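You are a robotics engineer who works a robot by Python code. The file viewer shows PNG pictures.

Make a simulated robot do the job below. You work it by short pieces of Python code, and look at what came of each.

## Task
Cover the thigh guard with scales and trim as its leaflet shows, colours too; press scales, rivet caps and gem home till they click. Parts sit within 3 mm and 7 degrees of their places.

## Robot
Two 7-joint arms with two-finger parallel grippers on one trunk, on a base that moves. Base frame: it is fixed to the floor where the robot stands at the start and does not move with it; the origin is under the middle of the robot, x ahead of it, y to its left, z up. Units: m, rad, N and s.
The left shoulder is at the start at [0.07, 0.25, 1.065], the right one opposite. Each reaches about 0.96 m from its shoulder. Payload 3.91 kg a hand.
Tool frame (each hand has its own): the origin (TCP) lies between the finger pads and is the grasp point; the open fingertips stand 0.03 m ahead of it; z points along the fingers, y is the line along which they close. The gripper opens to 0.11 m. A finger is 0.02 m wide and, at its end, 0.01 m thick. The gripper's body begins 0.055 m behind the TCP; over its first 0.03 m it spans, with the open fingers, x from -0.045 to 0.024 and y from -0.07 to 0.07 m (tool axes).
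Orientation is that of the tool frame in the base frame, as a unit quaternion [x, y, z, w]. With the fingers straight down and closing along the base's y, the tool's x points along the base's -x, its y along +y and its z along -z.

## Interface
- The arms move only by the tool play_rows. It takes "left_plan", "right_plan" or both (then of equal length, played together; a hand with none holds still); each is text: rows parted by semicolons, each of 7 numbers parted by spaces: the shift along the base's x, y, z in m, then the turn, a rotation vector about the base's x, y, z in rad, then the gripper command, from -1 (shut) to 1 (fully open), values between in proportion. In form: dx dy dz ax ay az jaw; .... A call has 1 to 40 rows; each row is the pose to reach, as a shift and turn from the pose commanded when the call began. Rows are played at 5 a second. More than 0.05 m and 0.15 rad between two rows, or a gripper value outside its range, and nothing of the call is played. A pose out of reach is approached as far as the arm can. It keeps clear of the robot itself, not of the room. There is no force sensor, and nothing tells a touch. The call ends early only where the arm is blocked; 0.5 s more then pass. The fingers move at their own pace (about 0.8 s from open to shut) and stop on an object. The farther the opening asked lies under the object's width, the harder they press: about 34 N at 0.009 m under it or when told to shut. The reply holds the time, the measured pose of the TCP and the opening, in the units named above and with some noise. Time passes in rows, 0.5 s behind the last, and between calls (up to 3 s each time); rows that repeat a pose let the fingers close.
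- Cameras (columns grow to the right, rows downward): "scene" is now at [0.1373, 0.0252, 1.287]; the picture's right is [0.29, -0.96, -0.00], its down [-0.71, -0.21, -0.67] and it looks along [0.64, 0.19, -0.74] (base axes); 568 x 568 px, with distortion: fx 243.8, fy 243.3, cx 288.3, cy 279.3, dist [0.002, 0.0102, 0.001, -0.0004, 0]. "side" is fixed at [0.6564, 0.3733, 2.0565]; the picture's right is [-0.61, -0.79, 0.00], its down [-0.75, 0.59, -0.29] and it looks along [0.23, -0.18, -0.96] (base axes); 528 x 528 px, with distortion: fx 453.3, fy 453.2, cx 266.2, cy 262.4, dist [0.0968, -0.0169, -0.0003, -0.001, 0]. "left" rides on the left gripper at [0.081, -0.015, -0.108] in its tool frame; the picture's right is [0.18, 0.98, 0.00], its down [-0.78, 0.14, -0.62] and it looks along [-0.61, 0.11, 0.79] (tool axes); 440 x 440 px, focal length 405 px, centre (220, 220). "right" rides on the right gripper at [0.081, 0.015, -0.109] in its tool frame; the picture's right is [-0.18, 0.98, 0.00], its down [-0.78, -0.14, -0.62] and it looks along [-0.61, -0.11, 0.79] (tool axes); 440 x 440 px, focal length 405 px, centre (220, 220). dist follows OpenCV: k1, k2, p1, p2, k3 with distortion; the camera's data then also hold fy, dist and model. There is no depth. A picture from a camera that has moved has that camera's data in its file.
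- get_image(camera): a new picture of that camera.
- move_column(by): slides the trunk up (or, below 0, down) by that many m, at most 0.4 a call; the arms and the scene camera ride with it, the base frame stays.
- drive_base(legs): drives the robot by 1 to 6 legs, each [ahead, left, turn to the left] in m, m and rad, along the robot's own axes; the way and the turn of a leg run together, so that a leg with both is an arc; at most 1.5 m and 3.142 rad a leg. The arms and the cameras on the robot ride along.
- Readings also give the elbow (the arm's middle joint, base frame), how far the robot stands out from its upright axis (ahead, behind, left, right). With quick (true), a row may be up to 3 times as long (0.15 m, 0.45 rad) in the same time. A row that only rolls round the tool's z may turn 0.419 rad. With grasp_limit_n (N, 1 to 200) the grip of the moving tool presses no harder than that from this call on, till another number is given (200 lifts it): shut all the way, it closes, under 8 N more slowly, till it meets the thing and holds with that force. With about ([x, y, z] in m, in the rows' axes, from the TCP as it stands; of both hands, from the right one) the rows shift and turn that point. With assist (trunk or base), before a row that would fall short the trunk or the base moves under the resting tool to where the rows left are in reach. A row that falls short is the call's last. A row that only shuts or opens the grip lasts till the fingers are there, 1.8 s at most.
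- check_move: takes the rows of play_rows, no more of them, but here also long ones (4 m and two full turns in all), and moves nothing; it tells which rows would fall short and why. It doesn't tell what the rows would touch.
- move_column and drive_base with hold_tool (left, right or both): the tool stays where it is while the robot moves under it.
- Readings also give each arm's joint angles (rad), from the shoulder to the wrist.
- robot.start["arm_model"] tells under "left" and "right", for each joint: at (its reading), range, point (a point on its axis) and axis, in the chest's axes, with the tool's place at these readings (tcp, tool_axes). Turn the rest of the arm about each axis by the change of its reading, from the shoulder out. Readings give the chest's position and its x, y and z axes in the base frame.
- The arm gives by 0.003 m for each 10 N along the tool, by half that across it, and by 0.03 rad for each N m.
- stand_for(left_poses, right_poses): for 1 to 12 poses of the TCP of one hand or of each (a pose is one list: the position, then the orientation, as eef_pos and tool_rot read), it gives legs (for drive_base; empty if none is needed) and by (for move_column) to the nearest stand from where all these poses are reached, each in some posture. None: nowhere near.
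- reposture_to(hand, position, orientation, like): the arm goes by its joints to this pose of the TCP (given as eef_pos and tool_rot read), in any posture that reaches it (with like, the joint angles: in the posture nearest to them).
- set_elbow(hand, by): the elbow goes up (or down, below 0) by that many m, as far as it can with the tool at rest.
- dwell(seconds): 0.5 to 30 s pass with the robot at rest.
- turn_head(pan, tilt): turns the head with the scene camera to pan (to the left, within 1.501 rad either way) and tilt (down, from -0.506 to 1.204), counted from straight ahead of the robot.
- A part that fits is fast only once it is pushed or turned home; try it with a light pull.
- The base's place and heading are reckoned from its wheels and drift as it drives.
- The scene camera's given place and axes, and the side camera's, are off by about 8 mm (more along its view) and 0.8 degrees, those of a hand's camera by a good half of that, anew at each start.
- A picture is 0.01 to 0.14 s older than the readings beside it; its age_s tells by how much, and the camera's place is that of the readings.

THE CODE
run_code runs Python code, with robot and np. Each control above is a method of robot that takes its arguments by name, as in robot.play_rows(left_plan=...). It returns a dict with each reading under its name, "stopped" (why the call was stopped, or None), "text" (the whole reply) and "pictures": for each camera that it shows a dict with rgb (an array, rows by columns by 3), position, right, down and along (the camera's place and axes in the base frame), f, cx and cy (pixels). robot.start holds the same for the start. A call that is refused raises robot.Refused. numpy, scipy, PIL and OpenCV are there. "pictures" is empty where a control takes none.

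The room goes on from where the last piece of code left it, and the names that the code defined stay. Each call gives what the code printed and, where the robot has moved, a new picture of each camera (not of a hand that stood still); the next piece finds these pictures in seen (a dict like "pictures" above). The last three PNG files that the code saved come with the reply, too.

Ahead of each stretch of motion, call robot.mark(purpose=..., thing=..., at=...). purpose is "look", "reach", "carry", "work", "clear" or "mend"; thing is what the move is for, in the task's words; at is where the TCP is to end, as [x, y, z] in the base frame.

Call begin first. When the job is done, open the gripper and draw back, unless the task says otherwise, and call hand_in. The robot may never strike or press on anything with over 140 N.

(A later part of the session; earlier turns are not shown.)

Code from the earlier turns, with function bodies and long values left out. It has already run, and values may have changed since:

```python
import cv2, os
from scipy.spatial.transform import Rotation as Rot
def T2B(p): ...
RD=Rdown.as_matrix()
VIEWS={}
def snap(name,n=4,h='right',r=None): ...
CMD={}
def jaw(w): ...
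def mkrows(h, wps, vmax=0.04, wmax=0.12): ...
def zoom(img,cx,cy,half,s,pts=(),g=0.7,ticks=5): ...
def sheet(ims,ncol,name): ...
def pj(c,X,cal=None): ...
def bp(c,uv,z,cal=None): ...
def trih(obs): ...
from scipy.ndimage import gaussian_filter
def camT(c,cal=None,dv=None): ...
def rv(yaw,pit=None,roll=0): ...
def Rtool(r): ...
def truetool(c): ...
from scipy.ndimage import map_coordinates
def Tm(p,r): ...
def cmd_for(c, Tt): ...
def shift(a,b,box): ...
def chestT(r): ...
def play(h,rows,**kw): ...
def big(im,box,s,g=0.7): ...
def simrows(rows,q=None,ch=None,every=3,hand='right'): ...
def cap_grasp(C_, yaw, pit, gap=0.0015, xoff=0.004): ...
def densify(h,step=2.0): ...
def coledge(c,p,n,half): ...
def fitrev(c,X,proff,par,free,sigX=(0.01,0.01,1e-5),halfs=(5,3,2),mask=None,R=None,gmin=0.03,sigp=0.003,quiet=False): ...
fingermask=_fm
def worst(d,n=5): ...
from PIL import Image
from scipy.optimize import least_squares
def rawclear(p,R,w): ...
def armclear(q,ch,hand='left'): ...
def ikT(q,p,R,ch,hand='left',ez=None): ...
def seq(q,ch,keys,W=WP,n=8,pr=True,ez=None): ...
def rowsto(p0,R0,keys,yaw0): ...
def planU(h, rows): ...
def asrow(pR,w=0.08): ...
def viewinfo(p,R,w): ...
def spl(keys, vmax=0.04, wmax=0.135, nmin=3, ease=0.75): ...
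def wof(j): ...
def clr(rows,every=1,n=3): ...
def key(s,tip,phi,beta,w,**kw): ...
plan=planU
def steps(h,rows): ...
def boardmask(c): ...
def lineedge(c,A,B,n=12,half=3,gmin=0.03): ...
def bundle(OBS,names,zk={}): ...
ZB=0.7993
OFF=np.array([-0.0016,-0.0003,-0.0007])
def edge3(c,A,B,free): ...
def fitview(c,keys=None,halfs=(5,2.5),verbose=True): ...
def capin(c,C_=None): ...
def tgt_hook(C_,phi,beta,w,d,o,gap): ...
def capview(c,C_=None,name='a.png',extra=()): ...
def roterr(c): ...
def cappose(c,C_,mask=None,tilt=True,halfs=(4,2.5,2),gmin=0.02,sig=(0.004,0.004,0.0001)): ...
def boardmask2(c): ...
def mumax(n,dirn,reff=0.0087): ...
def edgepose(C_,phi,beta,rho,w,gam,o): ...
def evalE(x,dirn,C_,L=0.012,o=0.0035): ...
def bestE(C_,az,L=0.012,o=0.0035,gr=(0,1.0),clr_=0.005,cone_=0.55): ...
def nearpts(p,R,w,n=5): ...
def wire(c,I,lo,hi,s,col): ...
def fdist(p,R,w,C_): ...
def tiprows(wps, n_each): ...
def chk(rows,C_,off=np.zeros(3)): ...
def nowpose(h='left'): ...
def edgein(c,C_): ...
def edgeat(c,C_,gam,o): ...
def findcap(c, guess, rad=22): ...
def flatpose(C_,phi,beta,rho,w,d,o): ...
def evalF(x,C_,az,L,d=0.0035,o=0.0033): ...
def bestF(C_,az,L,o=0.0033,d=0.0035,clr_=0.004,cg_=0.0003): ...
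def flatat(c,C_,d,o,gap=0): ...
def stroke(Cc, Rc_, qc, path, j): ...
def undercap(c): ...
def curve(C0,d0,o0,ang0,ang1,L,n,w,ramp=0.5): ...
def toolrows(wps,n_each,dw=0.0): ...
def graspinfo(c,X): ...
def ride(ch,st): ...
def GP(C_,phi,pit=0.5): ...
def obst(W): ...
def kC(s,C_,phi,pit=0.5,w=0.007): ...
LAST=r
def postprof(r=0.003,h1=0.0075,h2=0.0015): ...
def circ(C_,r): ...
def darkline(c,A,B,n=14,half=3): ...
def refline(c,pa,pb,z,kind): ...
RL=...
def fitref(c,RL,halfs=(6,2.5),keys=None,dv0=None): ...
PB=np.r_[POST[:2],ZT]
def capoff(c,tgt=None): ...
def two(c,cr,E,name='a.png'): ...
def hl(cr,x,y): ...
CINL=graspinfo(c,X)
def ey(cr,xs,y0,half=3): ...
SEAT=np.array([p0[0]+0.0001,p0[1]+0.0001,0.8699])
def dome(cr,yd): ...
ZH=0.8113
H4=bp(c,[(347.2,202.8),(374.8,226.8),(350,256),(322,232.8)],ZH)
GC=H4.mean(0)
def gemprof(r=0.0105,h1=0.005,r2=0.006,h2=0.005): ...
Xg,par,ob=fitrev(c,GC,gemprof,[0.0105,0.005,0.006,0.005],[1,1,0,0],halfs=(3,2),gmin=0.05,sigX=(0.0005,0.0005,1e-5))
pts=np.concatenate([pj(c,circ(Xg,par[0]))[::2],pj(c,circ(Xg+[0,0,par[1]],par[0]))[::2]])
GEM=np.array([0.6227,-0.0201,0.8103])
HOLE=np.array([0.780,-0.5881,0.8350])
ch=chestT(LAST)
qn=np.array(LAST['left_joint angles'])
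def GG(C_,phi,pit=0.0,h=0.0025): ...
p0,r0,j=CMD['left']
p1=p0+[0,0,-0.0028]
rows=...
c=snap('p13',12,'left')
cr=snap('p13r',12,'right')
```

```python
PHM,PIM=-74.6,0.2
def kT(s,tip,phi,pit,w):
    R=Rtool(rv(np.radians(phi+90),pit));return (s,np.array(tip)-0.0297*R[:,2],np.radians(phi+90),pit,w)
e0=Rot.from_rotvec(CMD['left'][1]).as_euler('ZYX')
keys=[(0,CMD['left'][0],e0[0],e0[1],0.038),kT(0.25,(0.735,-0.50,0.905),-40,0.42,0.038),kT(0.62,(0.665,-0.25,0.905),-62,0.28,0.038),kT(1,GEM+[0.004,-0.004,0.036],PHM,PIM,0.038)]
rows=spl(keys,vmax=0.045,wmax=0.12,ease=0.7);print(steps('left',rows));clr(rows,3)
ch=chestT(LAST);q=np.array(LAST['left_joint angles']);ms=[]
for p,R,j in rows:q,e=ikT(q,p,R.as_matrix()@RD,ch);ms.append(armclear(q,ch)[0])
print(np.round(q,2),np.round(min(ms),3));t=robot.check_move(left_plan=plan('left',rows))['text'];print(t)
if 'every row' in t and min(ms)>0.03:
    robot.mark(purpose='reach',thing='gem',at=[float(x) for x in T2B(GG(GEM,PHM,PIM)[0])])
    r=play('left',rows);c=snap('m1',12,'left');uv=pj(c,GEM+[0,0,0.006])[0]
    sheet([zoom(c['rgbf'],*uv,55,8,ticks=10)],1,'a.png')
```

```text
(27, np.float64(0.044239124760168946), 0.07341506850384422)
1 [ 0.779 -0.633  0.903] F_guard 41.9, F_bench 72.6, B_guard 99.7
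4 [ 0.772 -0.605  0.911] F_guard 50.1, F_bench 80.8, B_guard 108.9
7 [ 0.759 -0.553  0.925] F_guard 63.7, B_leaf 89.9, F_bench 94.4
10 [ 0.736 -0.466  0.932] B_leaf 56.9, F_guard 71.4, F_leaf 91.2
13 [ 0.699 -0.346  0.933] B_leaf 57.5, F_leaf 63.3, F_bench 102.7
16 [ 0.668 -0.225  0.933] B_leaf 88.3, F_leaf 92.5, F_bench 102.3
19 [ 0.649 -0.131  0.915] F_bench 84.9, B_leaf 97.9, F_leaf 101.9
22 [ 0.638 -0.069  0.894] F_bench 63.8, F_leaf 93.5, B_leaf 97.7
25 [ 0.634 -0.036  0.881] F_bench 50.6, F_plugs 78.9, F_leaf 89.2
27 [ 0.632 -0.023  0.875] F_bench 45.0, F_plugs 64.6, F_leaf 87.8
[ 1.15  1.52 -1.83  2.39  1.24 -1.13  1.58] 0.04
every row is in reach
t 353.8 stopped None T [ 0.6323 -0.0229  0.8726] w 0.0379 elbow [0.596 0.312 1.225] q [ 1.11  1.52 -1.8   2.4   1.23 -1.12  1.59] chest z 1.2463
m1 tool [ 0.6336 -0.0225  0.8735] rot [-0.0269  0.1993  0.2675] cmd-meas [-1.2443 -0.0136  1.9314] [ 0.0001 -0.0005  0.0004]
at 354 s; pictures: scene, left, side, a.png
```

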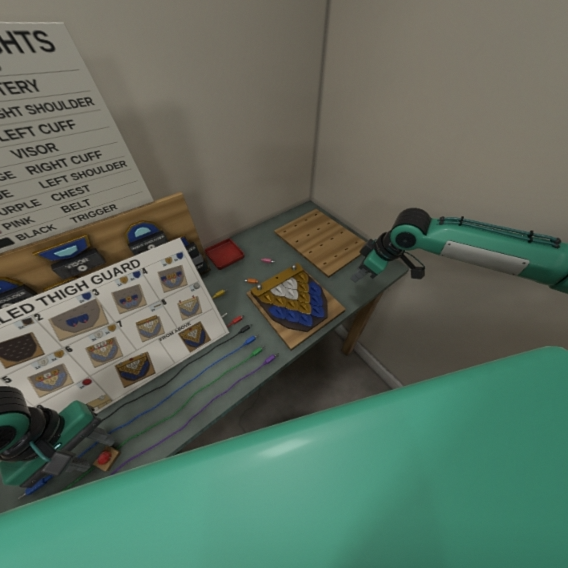

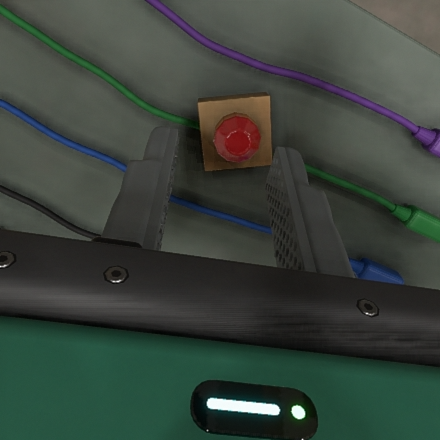

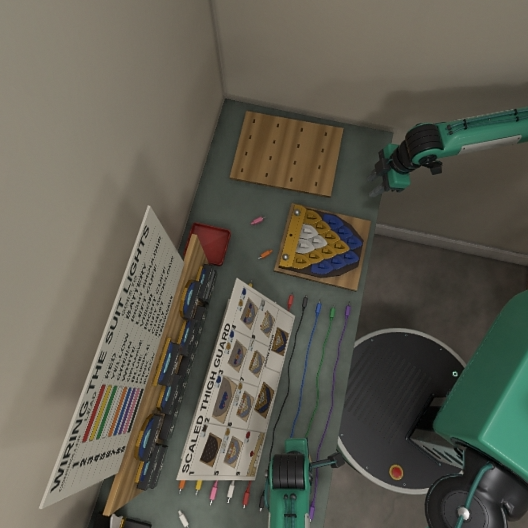

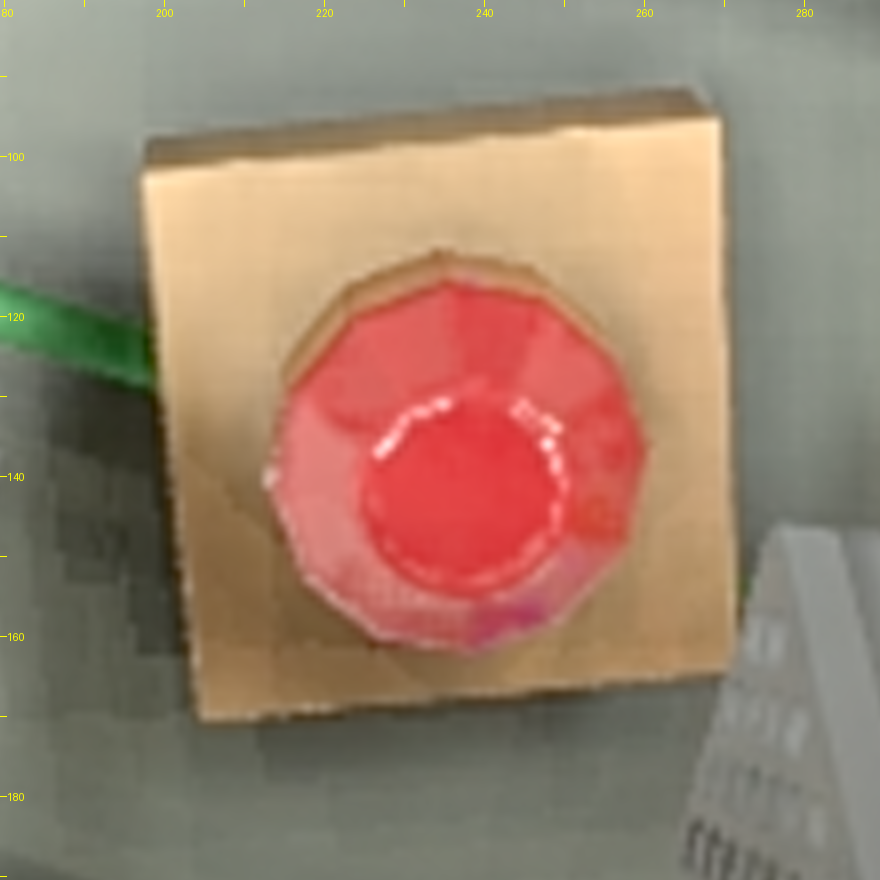

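```python
m1=VIEWS['m1'];dl=VIEWS['d_left']
cs=[((347.2,202.8),(197.0,101.9)),((374.8,226.8),(269.7,95.0)),((350,256),(272.0,164.2)),((322,232.8),(204.2,170.8))]
H4=[]
for a,b in cs:X,e=trih([(dl,a),(m1,b)]);H4.append(X);print(np.round(X,4),e)
H4=np.array(H4);print(H4.mean(0))
print('rim top centre',trih([(dl,(352.4,231.7)),(m1,(236.8,138.6))]),'table',trih([(dl,(355.3,233.0)),(m1,(237.6,142.3))]))
for z in(0.810,0.811,0.812):
    Q=bp(m1,[b for a,b in cs],z);print(z,np.round(Q.mean(0),4),np.round(np.linalg.norm(np.diff(np.r_[Q,Q[:1]],axis=0),axis=1),4),np.degrees(np.arctan2(*(Q[3]-Q[0]+Q[2]-Q[1])[[1,0]])))
ZH=float(H4[:,2].mean());GC=bp(m1,[b for a,b in cs],ZH).mean(0)
B=bp(m1,(265.5,91.2),ZB);print('holder bottom corner',B,bp(m1,(269.7,95.0),ZH))
Xg,par,ob=fitrev(m1,GC,gemprof,[0.0103,0.008,0.0055,0.006],[1,1,0,0],halfs=(3,2),gmin=0.05,sigX=(0.001,0.001,1e-5));print(Xg-GC)
```

```text
[ 0.6166 -0.043   0.8112] [array([-0. ,  0.6]), array([-0.8, -0.9])]
[ 0.5995 -0.0136  0.8113] [array([0. , 0.4]), array([-0.5, -0.5])]
[0.6285 0.0035 0.8111] [array([0.1, 0.4]), array([-0.5, -0.4])]
[ 0.6459 -0.0258  0.8112] [array([0.1, 0.5]), array([-0.7, -0.6])]
[ 0.6226 -0.0197  0.8112]
rim top centre (array([ 0.6226, -0.0197,  0.8196]), [array([0. , 0.3]), array([-0.4, -0.4])]) table (array([ 0.6226, -0.0198,  0.8258]), [array([0. , 0.3]), array([-0.5, -0.4])])
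0.81 [ 0.623  -0.0191  0.81  ] [0.0341 0.0339 0.0343 0.034 ] 30.45473313187628
0.811 [ 0.6228 -0.0193  0.811 ] [0.0339 0.0337 0.0341 0.0339] 30.45473313187634
0.812 [ 0.6226 -0.0195  0.812 ] [0.0337 0.0335 0.0339 0.0337] 30.454733131876353
holder bottom corner [ 0.5999 -0.0136  0.7993] [ 0.5996 -0.0133  0.8112]
rev [ 0.6248 -0.0179  0.8112] par [11.16  0.    5.5   6.  ] n 72 mad 0.23
[0.002  0.0015 0.    ]
at 354 s; pictures: none, as the robot has not moved
```

```python
ZH=0.8112;GEM=np.array([0.6228,-0.0193,ZH])
p,r_=cap_grasp(GEM,np.radians(PHM+90),PIM,gap=0.0027,xoff=0.002);Rg=Rtool(r_)
p1,r1=cmd_for(m1,Tm(p,Rg));print(p1-p)
rows=mkrows('left',[(p1+[0,0,0.016],r1,jaw(0.034),2),(p1+[0,0,0.004],r1,jaw(0.034),1),(p1,r1,jaw(0.034),1)])
r=play('left',rows);c=snap('m2',12,'left');print(roterr(c))
def gemfit(c,X0,sig=(0.003,0.003,1e-5),R=None):
    # outline of the twelve-sided rim and crown against the picture
    a=GYAW+np.arange(12)*np.pi/6;ring=np.c_[np.cos(a),np.sin(a),0*a];V=np.r_[ring*GR_,ring*GR_+[0,0,0.0084],ring*0.0053+[0,0,0.0146]];V=V if R is None else V@R.T
    m=fingermask(c);x=np.zeros(3)
    for half in(3,2):
        P_,N=densify(cv2.convexHull(pj(c,X0+x+V).astype(np.float32))[:,0]);ob=[];nn=[]
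        for p,n in zip(P_,N):
            q=np.round(p+n).astype(int)
            if m[q[1],q[0]]:continue
            e=coledge(c,p,n,half)
            if e is not None and e[1]>0.05:ob.append(p+e[0]*n);nn.append(n)
        ob=np.array(ob);nn=np.array(nn)
        s=least_squares(lambda x:np.r_[((pj(c,X0+x+V)@nn.T).max(0)-(ob*nn).sum(1))/0.4,x/np.array(sig)],x,loss='soft_l1',x_scale=1e-3);x=s.x
    print('gem',np.round(X0+x,4),'n',len(ob),'med %.2f mad %.2f'%(np.median(s.fun[:-3])*0.4,np.median(np.abs(s.fun[:-3]))*0.4));return X0+x,pj(c,X0+x+V)
GYAW=np.radians(30.45);GR_=0.0105
X1,V1=gemfit(m1,GEM);X,V=gemfit(c,GEM);graspinfo(c,X)
sheet([zoom(m1['rgbf'],237,138,36,11,pts=V1),zoom(c['rgbf'],*pj(c,X+[0,0,0.006])[0],50,8,pts=V,ticks=10)],2,'a.png')
```

```text
[-0.0012 -0.      0.0019]
t 354.9 stopped None T [ 0.6248 -0.0192  0.8455] w 0.0345 elbow [0.602 0.31  1.217] q [ 1.05  1.49 -1.84  2.36  1.16 -1.06  1.61] chest z 1.2463
m2 tool [ 0.6253 -0.0179  0.845 ] rot [-0.027   0.1997  0.267 ] cmd-meas [ 0.0656 -0.359   1.9654] [ 0.0002 -0.0015  0.0013]
[-0.5  1.4 -1.3]
gem [ 0.6237 -0.0188  0.8112] n 72 med 0.02 mad 0.93
gem [ 0.6227 -0.0185  0.8112] n 48 med -0.01 mad 0.32
cap base in tool [-4.1  0.1 33.6] tip edge crosses the axis at height 4.0, x -3.3; lowest corner over base 2.7
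at 355 s; pictures: scene, left, side, a.png
```

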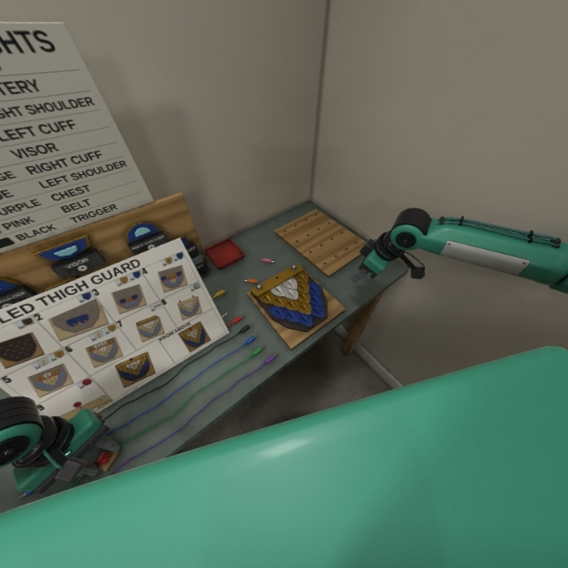

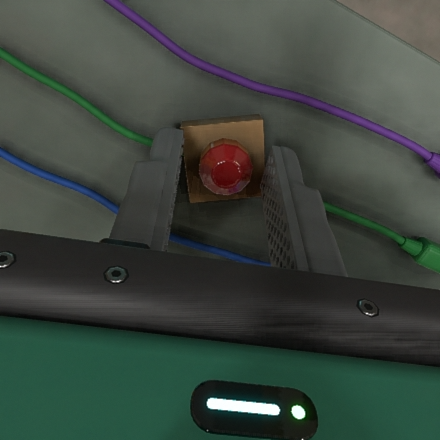

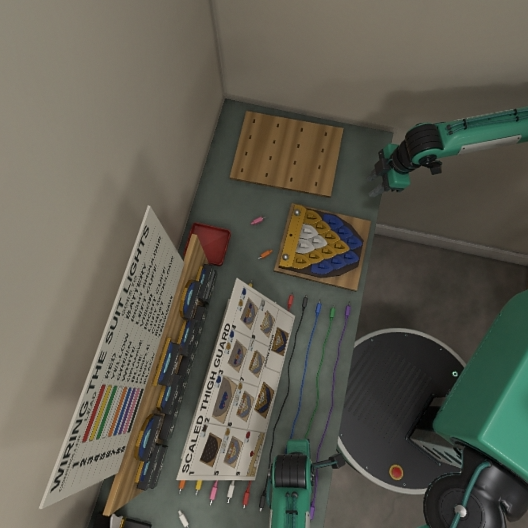

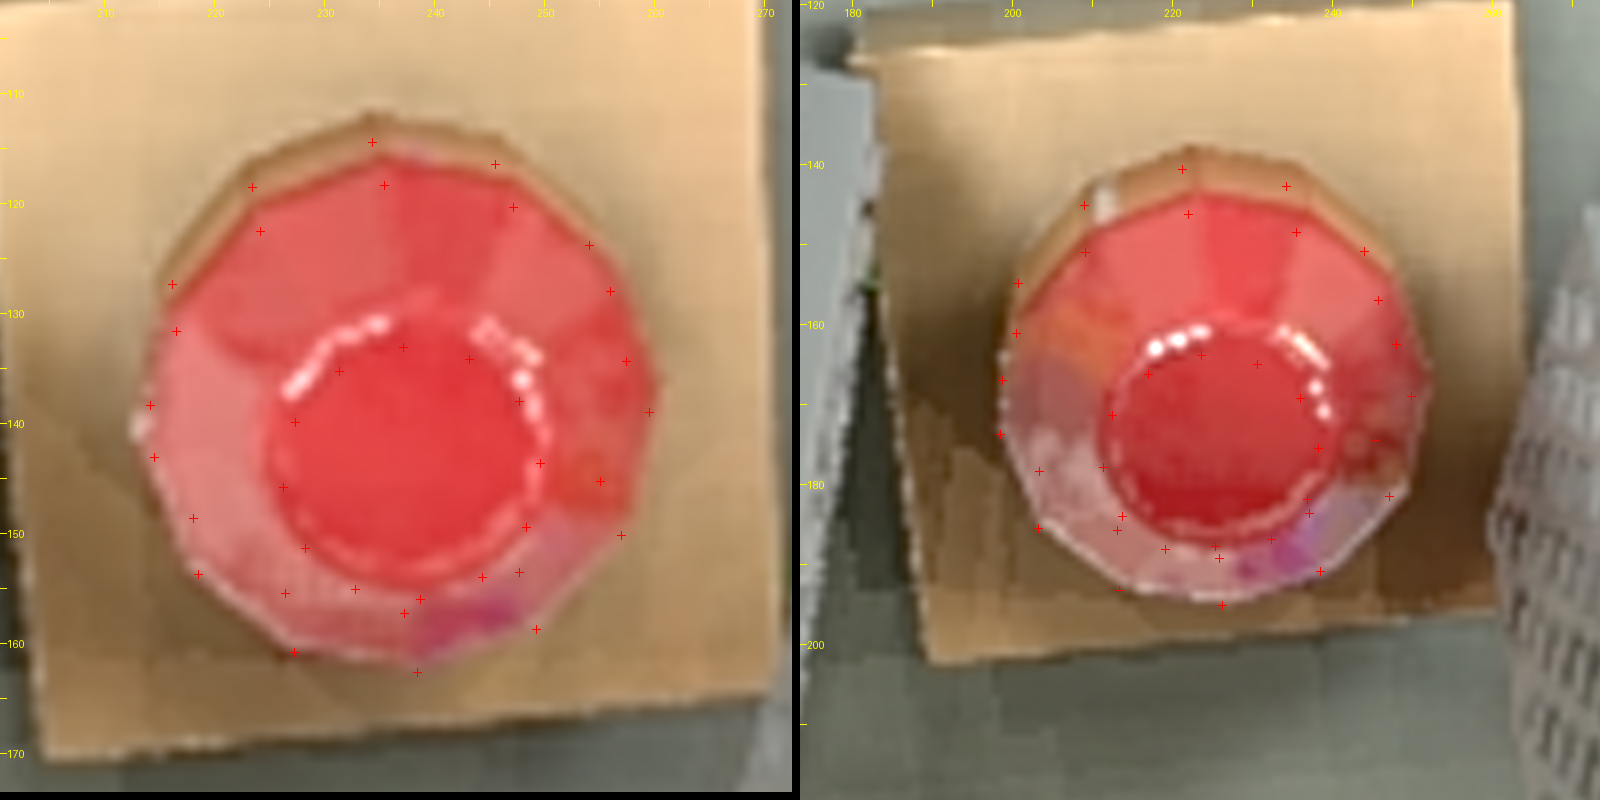

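```python
p0,r0,j=CMD['left']
r=play('left',mkrows('left',[(p0,r0,jaw(0.011),2)]));c=snap('m3',12,'left');print(roterr(c))
def gemfit2(c,X0,yaw0,sig=(0.003,0.003,1e-5)):
    # the red crown's outline = top polygon of the rim
    f=c['rgbf'];red=np.log(f[...,0]+8)-np.log(f[...,1]+8)+0.6*(np.log(f[...,2]+8)-np.log(f[...,1]+8));red=gaussian_filter(red,0.5);m=fingermask(c)
    def poly(x):a=yaw0+x[3]+np.arange(12)*np.pi/6;return pj(c,X0+x[:3]+[0,0,0.0084]+(0.011+x[4])*np.c_[np.cos(a),np.sin(a),0*a])
    x=np.zeros(5)
    for half in(4,2,2):
        P_=poly(x);cen=P_.mean(0);ob=[];idx=[]
        for i in range(12):
            a,b=P_[i],P_[(i+1)%12];n=np.array([(b-a)[1],-(b-a)[0]]);n/=np.linalg.norm(n);n*=np.sign(n@(a-cen))
            for t in(0.25,0.5,0.75):
                p=a+t*(b-a);q=np.round(p+n*1.5).astype(int)
                if m[q[1],q[0]]:continue
                s_=np.arange(-half-1,half+1.01,0.2);pr=map_coordinates(red,[p[1]+s_*n[1],p[0]+s_*n[0]],order=1);g=-np.gradient(gaussian_filter(pr,2));k=5+g[5:-5].argmax()
                if g[k]<0.008 or k in(5,len(g)-6):continue
                w_=np.clip(g[k-4:k+5]-0.5*g[k],0,None);ob.append(p+n*(s_[k-4:k+5]*w_).sum()/w_.sum());idx.append(i)
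        ob=np.array(ob);idx=np.array(idx)
        def res(x):
            P_=poly(x);a,b=P_[idx],P_[(idx+1)%12];n=np.c_[(b-a)[:,1],-(b-a)[:,0]];n/=np.linalg.norm(n,axis=1)[:,None];return np.r_[((ob-a)*n).sum(1)/0.3,x/np.r_[sig,0.1,0.0003]]
        s=least_squares(res,x,loss='soft_l1',x_scale=[1e-3,1e-3,1e-3,0.05,1e-3]);x=s.x
    print('gem',np.round(X0+x[:3],4),'yaw %.1f r %.2f n %d mad %.2f'%(np.degrees(yaw0+x[3]),(0.011+x[4])*1000,len(ob),np.median(np.abs(s.fun[:-5]))*0.3));return X0+x[:3],yaw0+x[3],poly(x)
gemfit2(m1,GEM,GYAW);gemfit2(VIEWS['m2'],GEM,GYAW);X,gy,V=gemfit2(c,GEM,GYAW);GIN=graspinfo(c,X);GYIN=gy-Rot.from_matrix(truetool(c)[1]@RD.T).as_euler('ZYX')[0]
print(np.round(Rot.from_matrix(truetool(c)[1]@RD.T).as_euler('ZYX'),4))
sheet([zoom(c['rgbf'],*pj(c,X+[0,0,0.006])[0],48,9,pts=V,ticks=10)],1,'a.png')
```

```text
t 355.9 stopped None T [ 0.6258 -0.0183  0.8454] w 0.0202 elbow [0.602 0.31  1.217] q [ 1.05  1.49 -1.84  2.35  1.16 -1.06  1.61] chest z 1.2463
m3 tool [ 0.6264 -0.0185  0.8449] rot [-0.0257  0.2028  0.2668] cmd-meas [-1.0255  0.2553  1.9979] [-0.0011 -0.0045  0.0014]
[ 0.3  4.6 -1.6]
gem [ 0.6229 -0.0193  0.8112] yaw 31.3 r 10.87 n 36 mad 0.13
gem [ 0.6216 -0.0185  0.8112] yaw 28.6 r 10.80 n 35 mad 0.18
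gem [ 0.622  -0.0204  0.8112] yaw 30.4 r 10.73 n 19 mad 0.13
cap base in tool [-2.2 -0.7 34. ] tip edge crosses the axis at height 4.4, x -1.4; lowest corner over base 2.6
[0.2679 0.2038 0.0016]
at 356 s; pictures: scene, left, side, a.png
```

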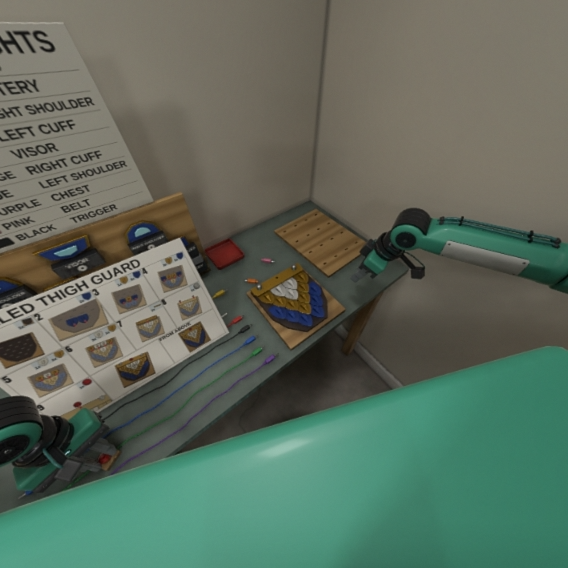

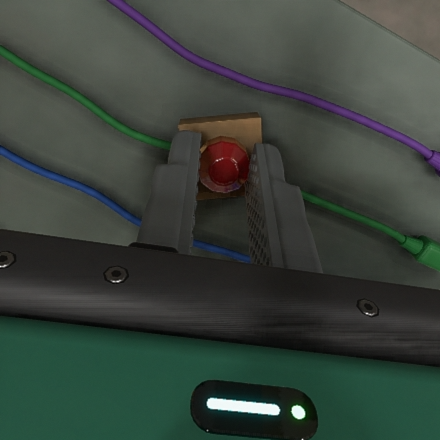

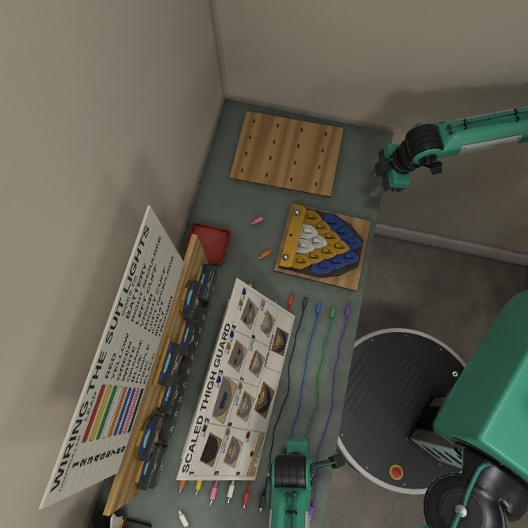

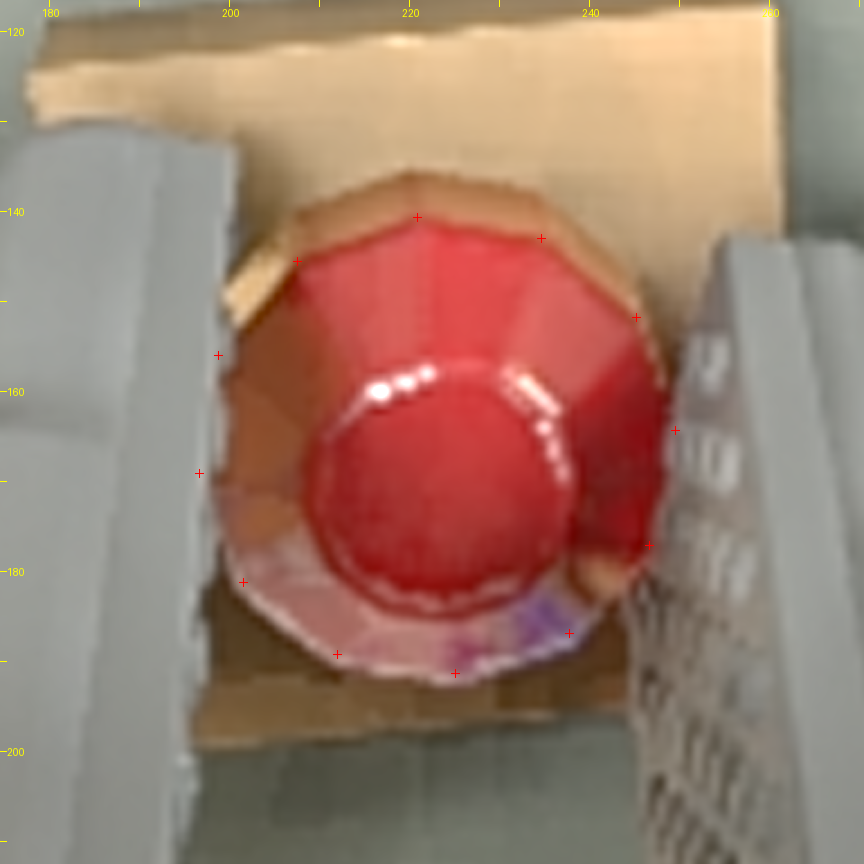

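```python
import inspect
c=snap('m4',3,'left')
Image.fromarray(np.clip(c['rgbf'],0,255).astype(np.uint8)).resize((880,880),Image.BICUBIC).save('a.png')
s=robot.get_image(camera='scene')['pictures']['scene'];Image.fromarray(s['rgb']).resize((1136,1136),Image.BICUBIC).save('b.png')
s=robot.get_image(camera='side')['pictures']['side'];Image.fromarray(s['rgb']).resize((1056,1056),Image.BICUBIC).save('c.png')
print(GIN,PHM,PIM,GYIN,CINL)
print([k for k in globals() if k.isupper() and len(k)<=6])
```

```text
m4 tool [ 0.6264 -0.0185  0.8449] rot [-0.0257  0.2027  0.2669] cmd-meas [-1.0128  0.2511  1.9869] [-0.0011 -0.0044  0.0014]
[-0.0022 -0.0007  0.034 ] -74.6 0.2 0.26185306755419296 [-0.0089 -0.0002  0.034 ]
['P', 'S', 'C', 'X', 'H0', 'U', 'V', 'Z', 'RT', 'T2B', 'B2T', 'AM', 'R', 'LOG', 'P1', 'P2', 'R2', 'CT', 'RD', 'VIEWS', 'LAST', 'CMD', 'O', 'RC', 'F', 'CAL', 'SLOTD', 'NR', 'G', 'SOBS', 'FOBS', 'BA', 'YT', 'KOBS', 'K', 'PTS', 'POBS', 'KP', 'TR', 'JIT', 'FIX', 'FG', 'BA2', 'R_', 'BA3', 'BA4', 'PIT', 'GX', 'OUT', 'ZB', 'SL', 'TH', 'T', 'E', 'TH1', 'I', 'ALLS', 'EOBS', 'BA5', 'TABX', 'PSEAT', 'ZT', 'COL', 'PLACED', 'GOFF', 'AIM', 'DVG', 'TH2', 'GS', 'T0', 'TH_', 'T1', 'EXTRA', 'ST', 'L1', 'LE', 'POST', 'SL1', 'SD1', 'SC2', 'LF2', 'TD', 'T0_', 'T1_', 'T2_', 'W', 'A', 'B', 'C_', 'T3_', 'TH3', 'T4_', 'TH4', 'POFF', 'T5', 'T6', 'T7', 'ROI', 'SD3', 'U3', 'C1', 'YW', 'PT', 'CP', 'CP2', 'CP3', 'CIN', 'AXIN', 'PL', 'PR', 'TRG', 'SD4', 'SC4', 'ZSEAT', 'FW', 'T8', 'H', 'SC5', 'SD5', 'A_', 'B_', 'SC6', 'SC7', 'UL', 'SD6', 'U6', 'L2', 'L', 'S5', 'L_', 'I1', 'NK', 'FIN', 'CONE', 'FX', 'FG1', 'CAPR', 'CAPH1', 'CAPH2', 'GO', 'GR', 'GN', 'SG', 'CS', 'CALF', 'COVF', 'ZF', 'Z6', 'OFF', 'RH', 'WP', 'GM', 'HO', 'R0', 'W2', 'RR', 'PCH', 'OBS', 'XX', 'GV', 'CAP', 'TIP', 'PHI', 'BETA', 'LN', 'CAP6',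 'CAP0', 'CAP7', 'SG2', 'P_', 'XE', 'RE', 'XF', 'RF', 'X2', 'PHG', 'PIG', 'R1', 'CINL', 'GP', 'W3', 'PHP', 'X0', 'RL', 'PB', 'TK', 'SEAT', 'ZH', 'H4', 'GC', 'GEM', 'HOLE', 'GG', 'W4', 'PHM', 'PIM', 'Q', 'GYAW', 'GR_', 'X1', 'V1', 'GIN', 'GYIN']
at 356 s; pictures: a.png, b.png, c.png
```

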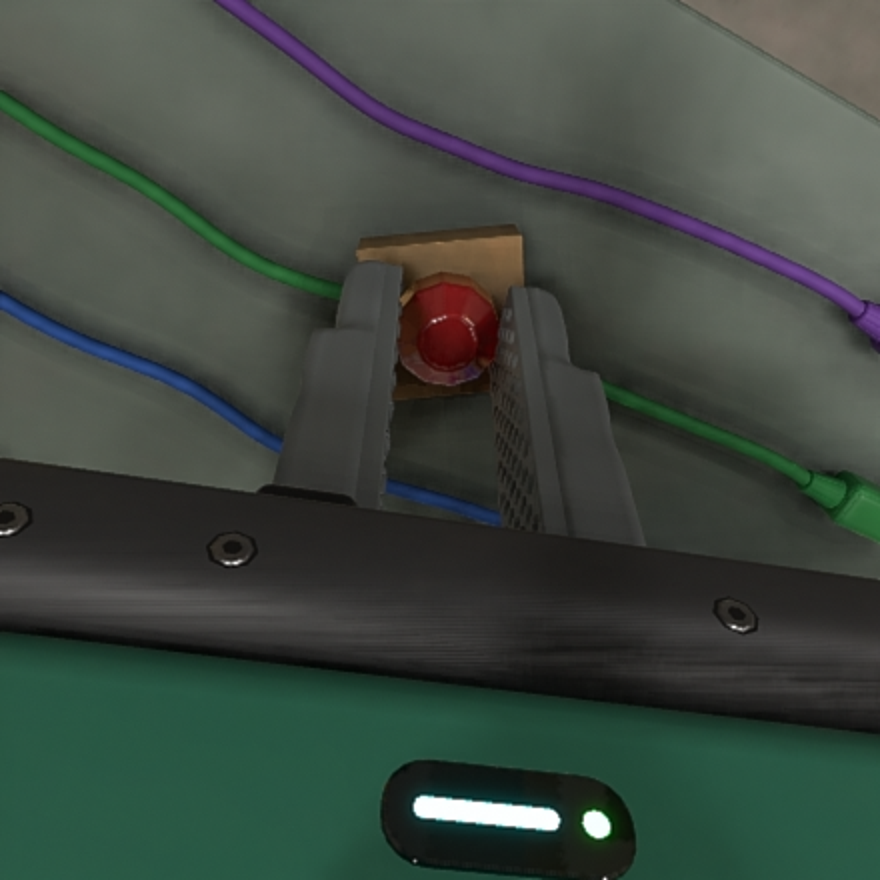

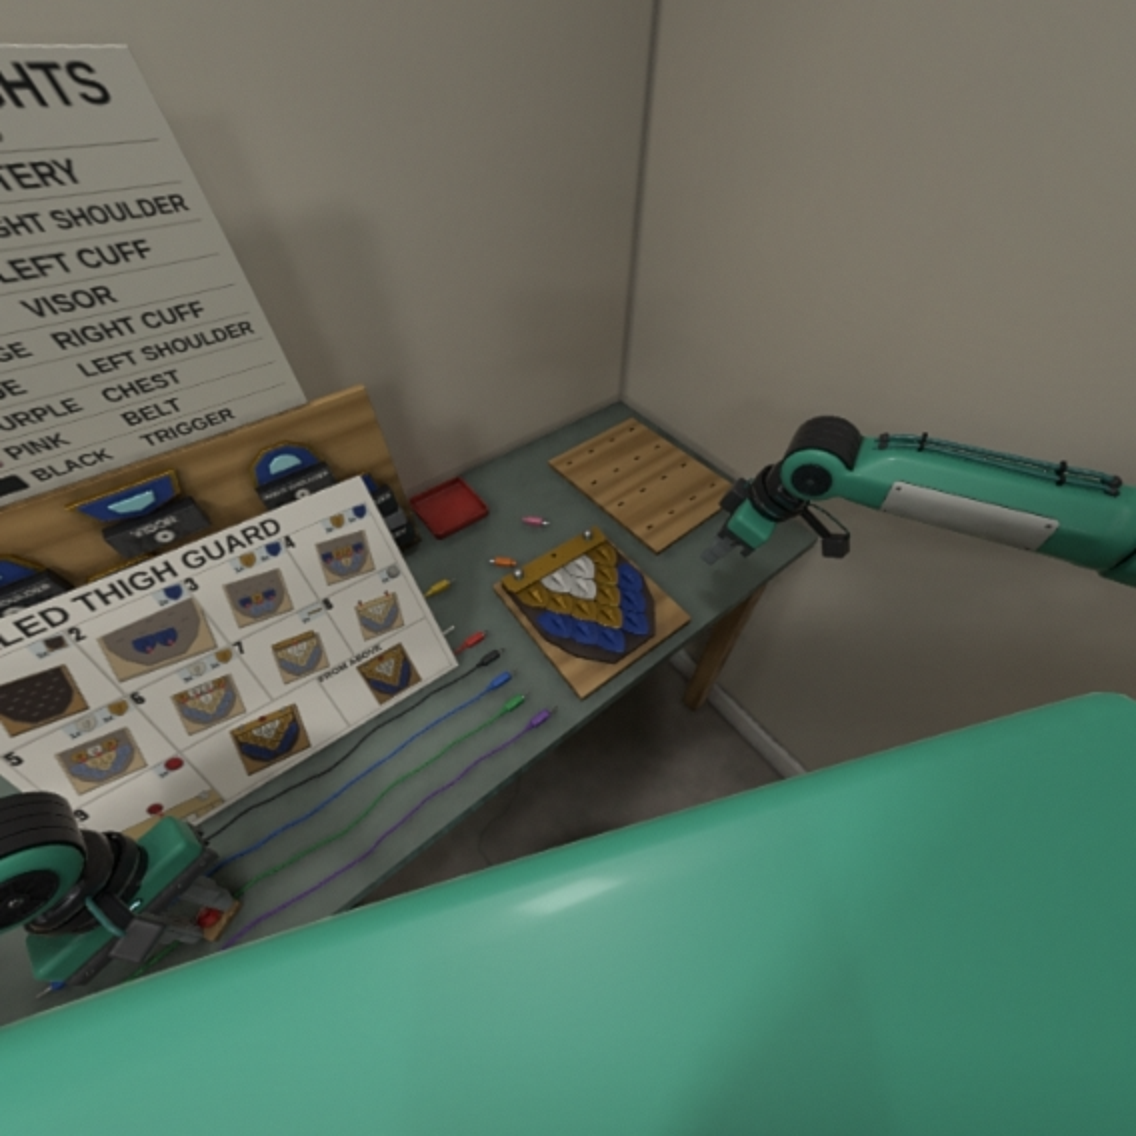

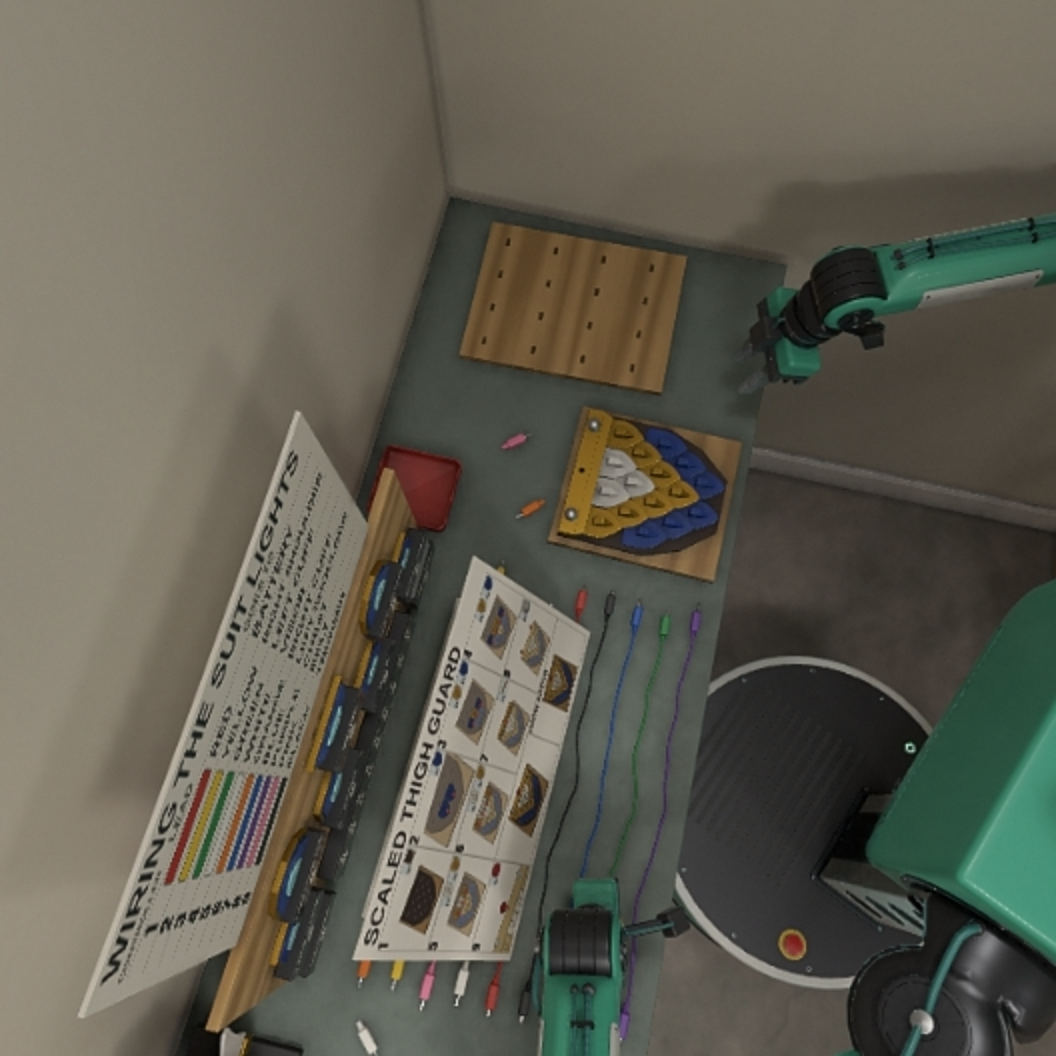

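```python
print(RL); print(HOLE, PB, SEAT, GEM)
CINL_cap=CINL.copy()
p0=CMD['left'][0].copy();r0=CMD['left'][1].copy()
rows=mkrows('left',[(p0+[0,0,0.002],r0,-0.8,1),(p0+[0,0,0.008],r0,-0.8,1),(p0+[0,0,0.017],r0,-0.8,1),(p0+[0,0,0.025],r0,-0.8,1)])
q=simrows(rows,hand='left',every=1)
print(robot.check_move(left_plan=plan('left',rows))['text'][-600:])
```

```text
{'end': (array([ 0.7869, -0.6846,  0.8345]), array([ 0.7692, -0.6844,  0.8345]), 'e'), 'back': (array([ 0.7902, -0.6611,  0.8345]), array([ 0.7898, -0.682 ,  0.8345]), 'e'), 'groove': (array([ 0.7679, -0.6487,  0.8345]), array([ 0.7673, -0.6812,  0.8345]), 'd'), 'front': (array([ 0.7538, -0.6762,  0.8345]), array([ 0.7544, -0.6449,  0.8345]), 'd'), 'bend': (array([ 0.7953, -0.698 ,  0.807 ]), array([ 0.7186, -0.6968,  0.807 ]), 'e'), 'bback': (array([ 0.8024, -0.6604,  0.807 ]), array([ 0.8018, -0.6936,  0.807 ]), 'e'), 'plate': (array([ 0.7548, -0.688 ,  0.811 ]), array([ 0.7001, -0.687 ,  0.811 ]), 'e'), 'sc': (array([ 0.7503, -0.6351,  0.832 ]), array([ 0.74  , -0.6344,  0.832 ]), 'e')}
[ 0.78   -0.5881  0.835 ] [ 0.7782 -0.6585  0.8345] [ 0.7821 -0.651   0.8699] [ 0.6228 -0.0193  0.8112]
1 [ 0.625 -0.018  0.849] e 0.0000 [ 1.06  1.5  -1.83  2.35  1.17 -1.07  1.6 ] elbow [0.602 0.308 1.219]
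2 [ 0.625 -0.018  0.855] e 0.0000 [ 1.07  1.51 -1.82  2.37  1.18 -1.08  1.59] elbow [0.6   0.31  1.221]
3 [ 0.625 -0.018  0.864] e 0.0000 [ 1.08  1.52 -1.81  2.38  1.2  -1.1   1.59] elbow [0.596 0.312 1.224]
4 [ 0.625 -0.018  0.872] e 0.0000 [ 1.09  1.53 -1.8   2.4   1.22 -1.11  1.58] elbow [0.592 0.314 1.227]
every row is in reach
at 356 s; pictures: scene, side
```

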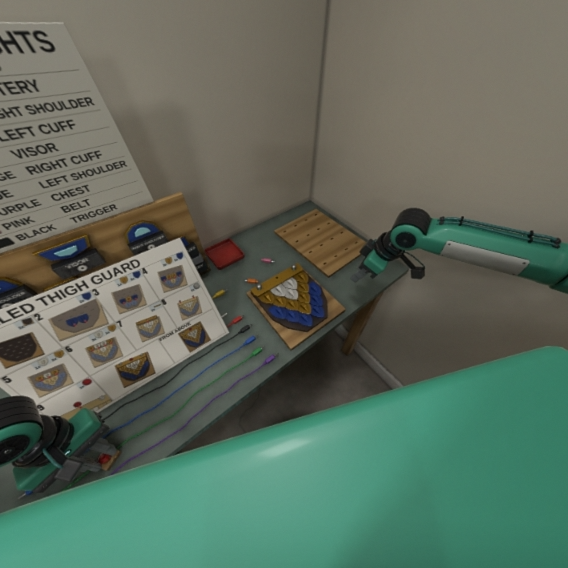

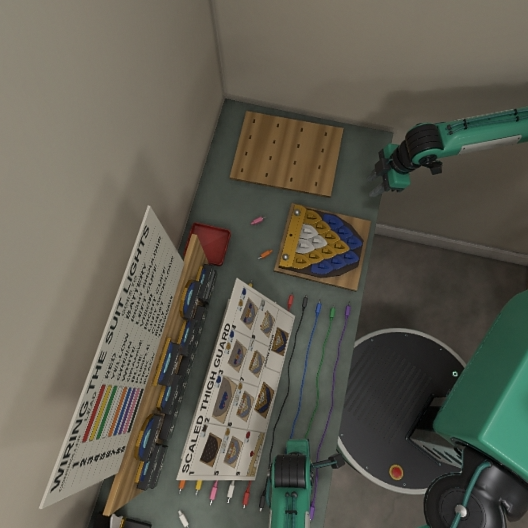

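```python
robot.mark(purpose='carry',thing='gem',at=list(map(float,T2B(np.array([0.782,-0.589,0.87])))))
r=play('left',rows)
c=snap('m5',3,'left')
Image.fromarray(np.clip(c['rgbf'],0,255).astype(np.uint8)).resize((880,880),Image.BICUBIC).save('a.png')
```

```text
t 357.1 stopped None T [ 0.6229 -0.0188  0.8704] w 0.0202 elbow [0.593 0.315 1.228] q [ 1.08  1.53 -1.8   2.4   1.2  -1.11  1.59] chest z 1.2463
m5 tool [ 0.6246 -0.0173  0.8701] rot [-0.0255  0.2002  0.2688] cmd-meas [ 0.7578 -0.9835  1.8366] [-0.0013 -0.002  -0.0006]
at 357 s; pictures: scene, left, side, a.png
```

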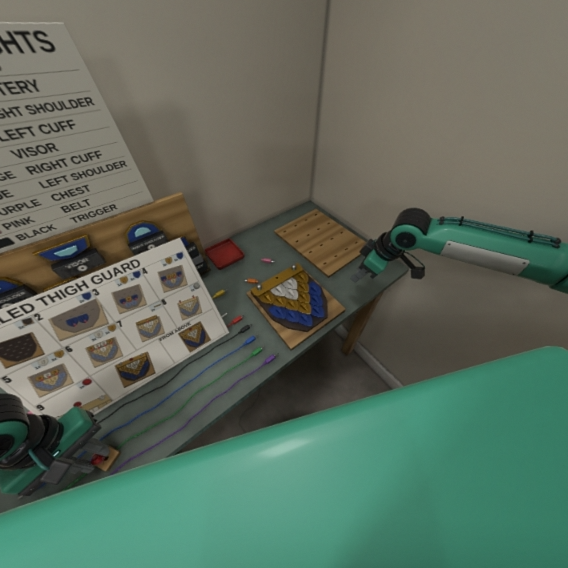

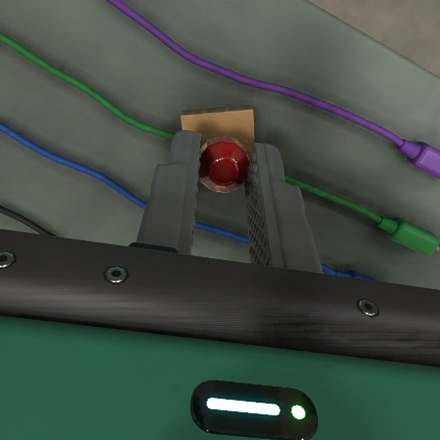

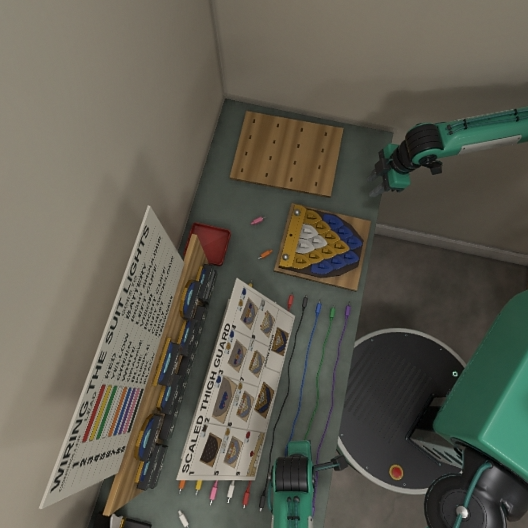

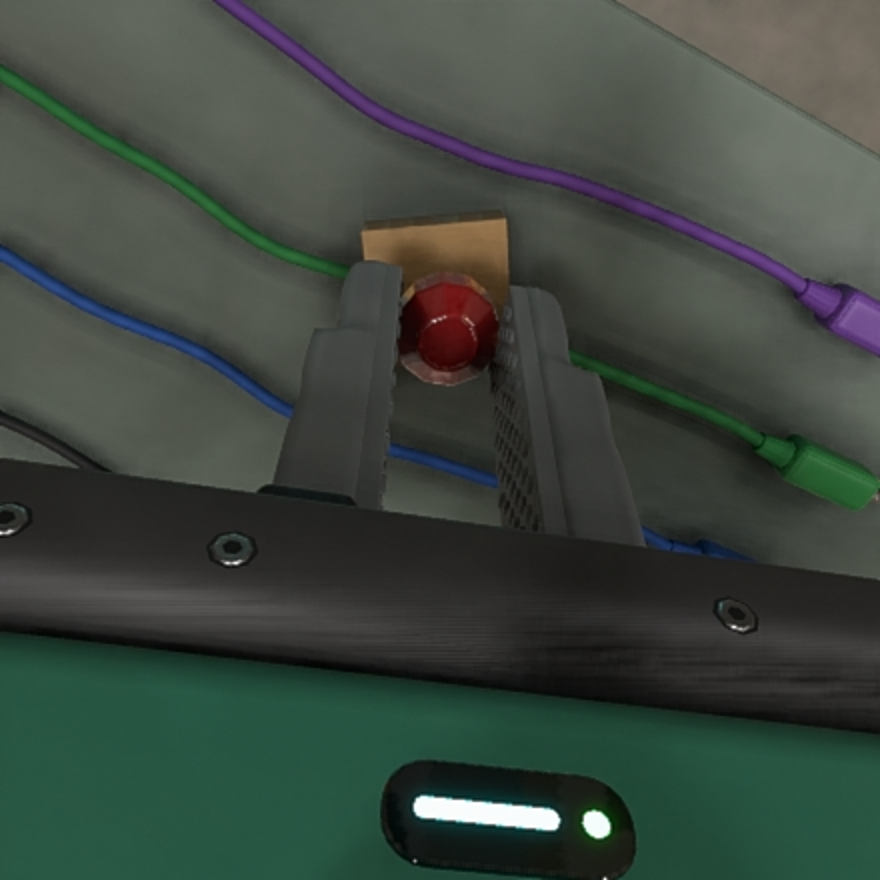

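```python
CINL=GIN.copy()
HOLE=np.array([0.780,-0.5895,0.835])
p0=CMD['left'][0].copy()
W_=0.011
keys=[(0,p0,np.radians(PHM+90),PIM,W_),
 kC(0.10,[0.632,-0.095,0.868],-75,PIM,W_),
 kC(0.36,[0.672,-0.345,0.908],-76,PIM,W_),
 kC(0.56,[0.748,-0.535,0.908],-76,PIM,W_),
 kC(0.66,HOLE+[0.002,0,0.048],-76,PIM,W_)]
rows=spl(keys,vmax=0.045)
print(steps('left',rows))
clr(rows,2)
ch=chestT(LAST);q=np.array(LAST['left_joint angles'])
for k,(p,R,j) in enumerate(rows):
    q,e=ikT(q,p,R.as_matrix()@RD,ch)
    if k%2==0 or k==len(rows)-1:print(k+1,'e %.4f'%e,np.round(q,2),armclear(q,ch))
print(robot.check_move(left_plan=plan('left',rows))['text'][-600:])
```

```text
(27, np.float64(0.044834384106625526), 0.0033759476100648166)
1 [ 0.626 -0.023  0.874] F_bench 43.7, F_plugs 75.4, F_leaf 96.0
3 [ 0.628 -0.034  0.88 ] F_bench 49.2, F_plugs 88.2, F_leaf 97.1
5 [ 0.63  -0.054  0.888] F_bench 58.0, F_leaf 99.4, B_leaf 102.6
7 [ 0.635 -0.087  0.9  ] F_bench 69.7, F_leaf 102.8, B_leaf 104.0
9 [ 0.643 -0.138  0.913] F_bench 82.6, B_leaf 103.9, F_leaf 106.8
11 [ 0.652 -0.21   0.928] F_bench 97.5, B_leaf 102.7, F_leaf 109.4
13 [ 0.666 -0.293  0.939] B_leaf 96.6, F_leaf 103.4, F_bench 109.0
15 [ 0.685 -0.377  0.942] B_leaf 80.6, F_leaf 88.4, F_bench 111.3
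17 [ 0.716 -0.458  0.942] B_leaf 81.5, F_guard 83.7, F_leaf 95.3
19 [ 0.745 -0.519  0.942] F_guard 80.6, B_leaf 103.6, F_bench 111.3
21 [ 0.763 -0.553  0.938] F_guard 77.2, F_bench 107.9, B_leaf 124.1
23 [ 0.775 -0.572  0.929] F_guard 67.5, F_bench 98.2, B_leaf 137.6
25 [ 0.782 -0.582  0.921] F_guard 60.3, F_bench 91.0, B_guard 138.0
27 [ 0.786 -0.588  0.917] F_guard 55.6, F_bench 86.3, B_guard 134.3
1 e 0.0000 [ 1.09  1.52 -1.79  2.4   1.22 -1.12  1.59] (np.float64(0.1393309115399704), 'leaf', array([0.5955, 0.3125, 1.2251]))
3 e 0.0000 [ 1.1   1.5  -1.78  2.41  1.23 -1.15  1.62] (np.float64(0.14059527929240495), 'leaf', array([0.6045, 0.3072, 1.2207]))
5 e 0.0000 [ 1.12  1.44 -1.76  2.41  1.25 -1.19  1.68] (np.float64(0.14238860606980652), 'leaf', array([0.6209, 0.2966, 1.2131]))
7 e 0.0000 [ 1.16  1.35 -1.73  2.41  1.28 -1.24  1.76] (np.float64(0.14381525522445254), 'leaf', array([0.65  , 0.2746, 1.2007]))
9 e 0.0000 [ 1.2   1.19 -1.69  2.38  1.33 -1.3   1.87] (np.float64(0.14364690644157313), 'leaf', array([0.6939, 0.2317, 1.1837]))
11 e 0.0000 [ 1.24  0.98 -1.64  2.3   1.39 -1.36  1.99] (np.float64(0.12772144810476443), 'leaf', array([0.7429, 0.1624, 1.1683]))
13 e 0.0000 [ 1.28  0.75 -1.61  2.15  1.45 -1.4   2.06] (np.float64(0.09094449496509853), 'leaf', array([0.7791, 0.0773, 1.1592]))
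15 e 0.0000 [ 1.31  0.54 -1.58  1.94  1.48 -1.42  2.05] (np.float64(0.07450796714500328), 'leaf', array([ 0.7943, -0.0049,  1.1542]))
17 e 0.0000 [ 1.32  0.35 -1.57  1.66  1.52 -1.44  1.96] (np.float64(0.07475693689735861), 'leaf', array([ 0.7936, -0.0816,  1.1537]))
19 e 0.0000 [ 1.34  0.2  -1.55  1.41  1.54 -1.45  1.86] (np.float64(0.07360167710148105), 'leaf', array([ 0.7833, -0.14  ,  1.156 ]))
21 e 0.0000 [ 1.34  0.11 -1.55  1.24  1.55 -1.45  1.77] (np.float64(0.06937246101691584), 'leaf', array([ 0.7721, -0.1755,  1.1566]))
23 e 0.0000 [ 1.33  0.05 -1.55  1.12  1.55 -1.45  1.71] (np.float64(0.06644639495350872), 'leaf', array([ 0.7625, -0.1974,  1.1537]))
25 e 0.0000 [ 1.33  0.01 -1.55  1.04  1.55 -1.44  1.67] (np.float64(0.06551174155227572), 'leaf', array([ 0.756 , -0.2101,  1.1513]))
27 e 0.0000 [ 1.32 -0.01 -1.55  0.99  1.55 -1.44  1.65] (np.float64(0.06503908586176765), 'leaf', array([ 0.7516, -0.2179,  1.1498]))
every row is in reach
at 357 s; pictures: scene, side
```

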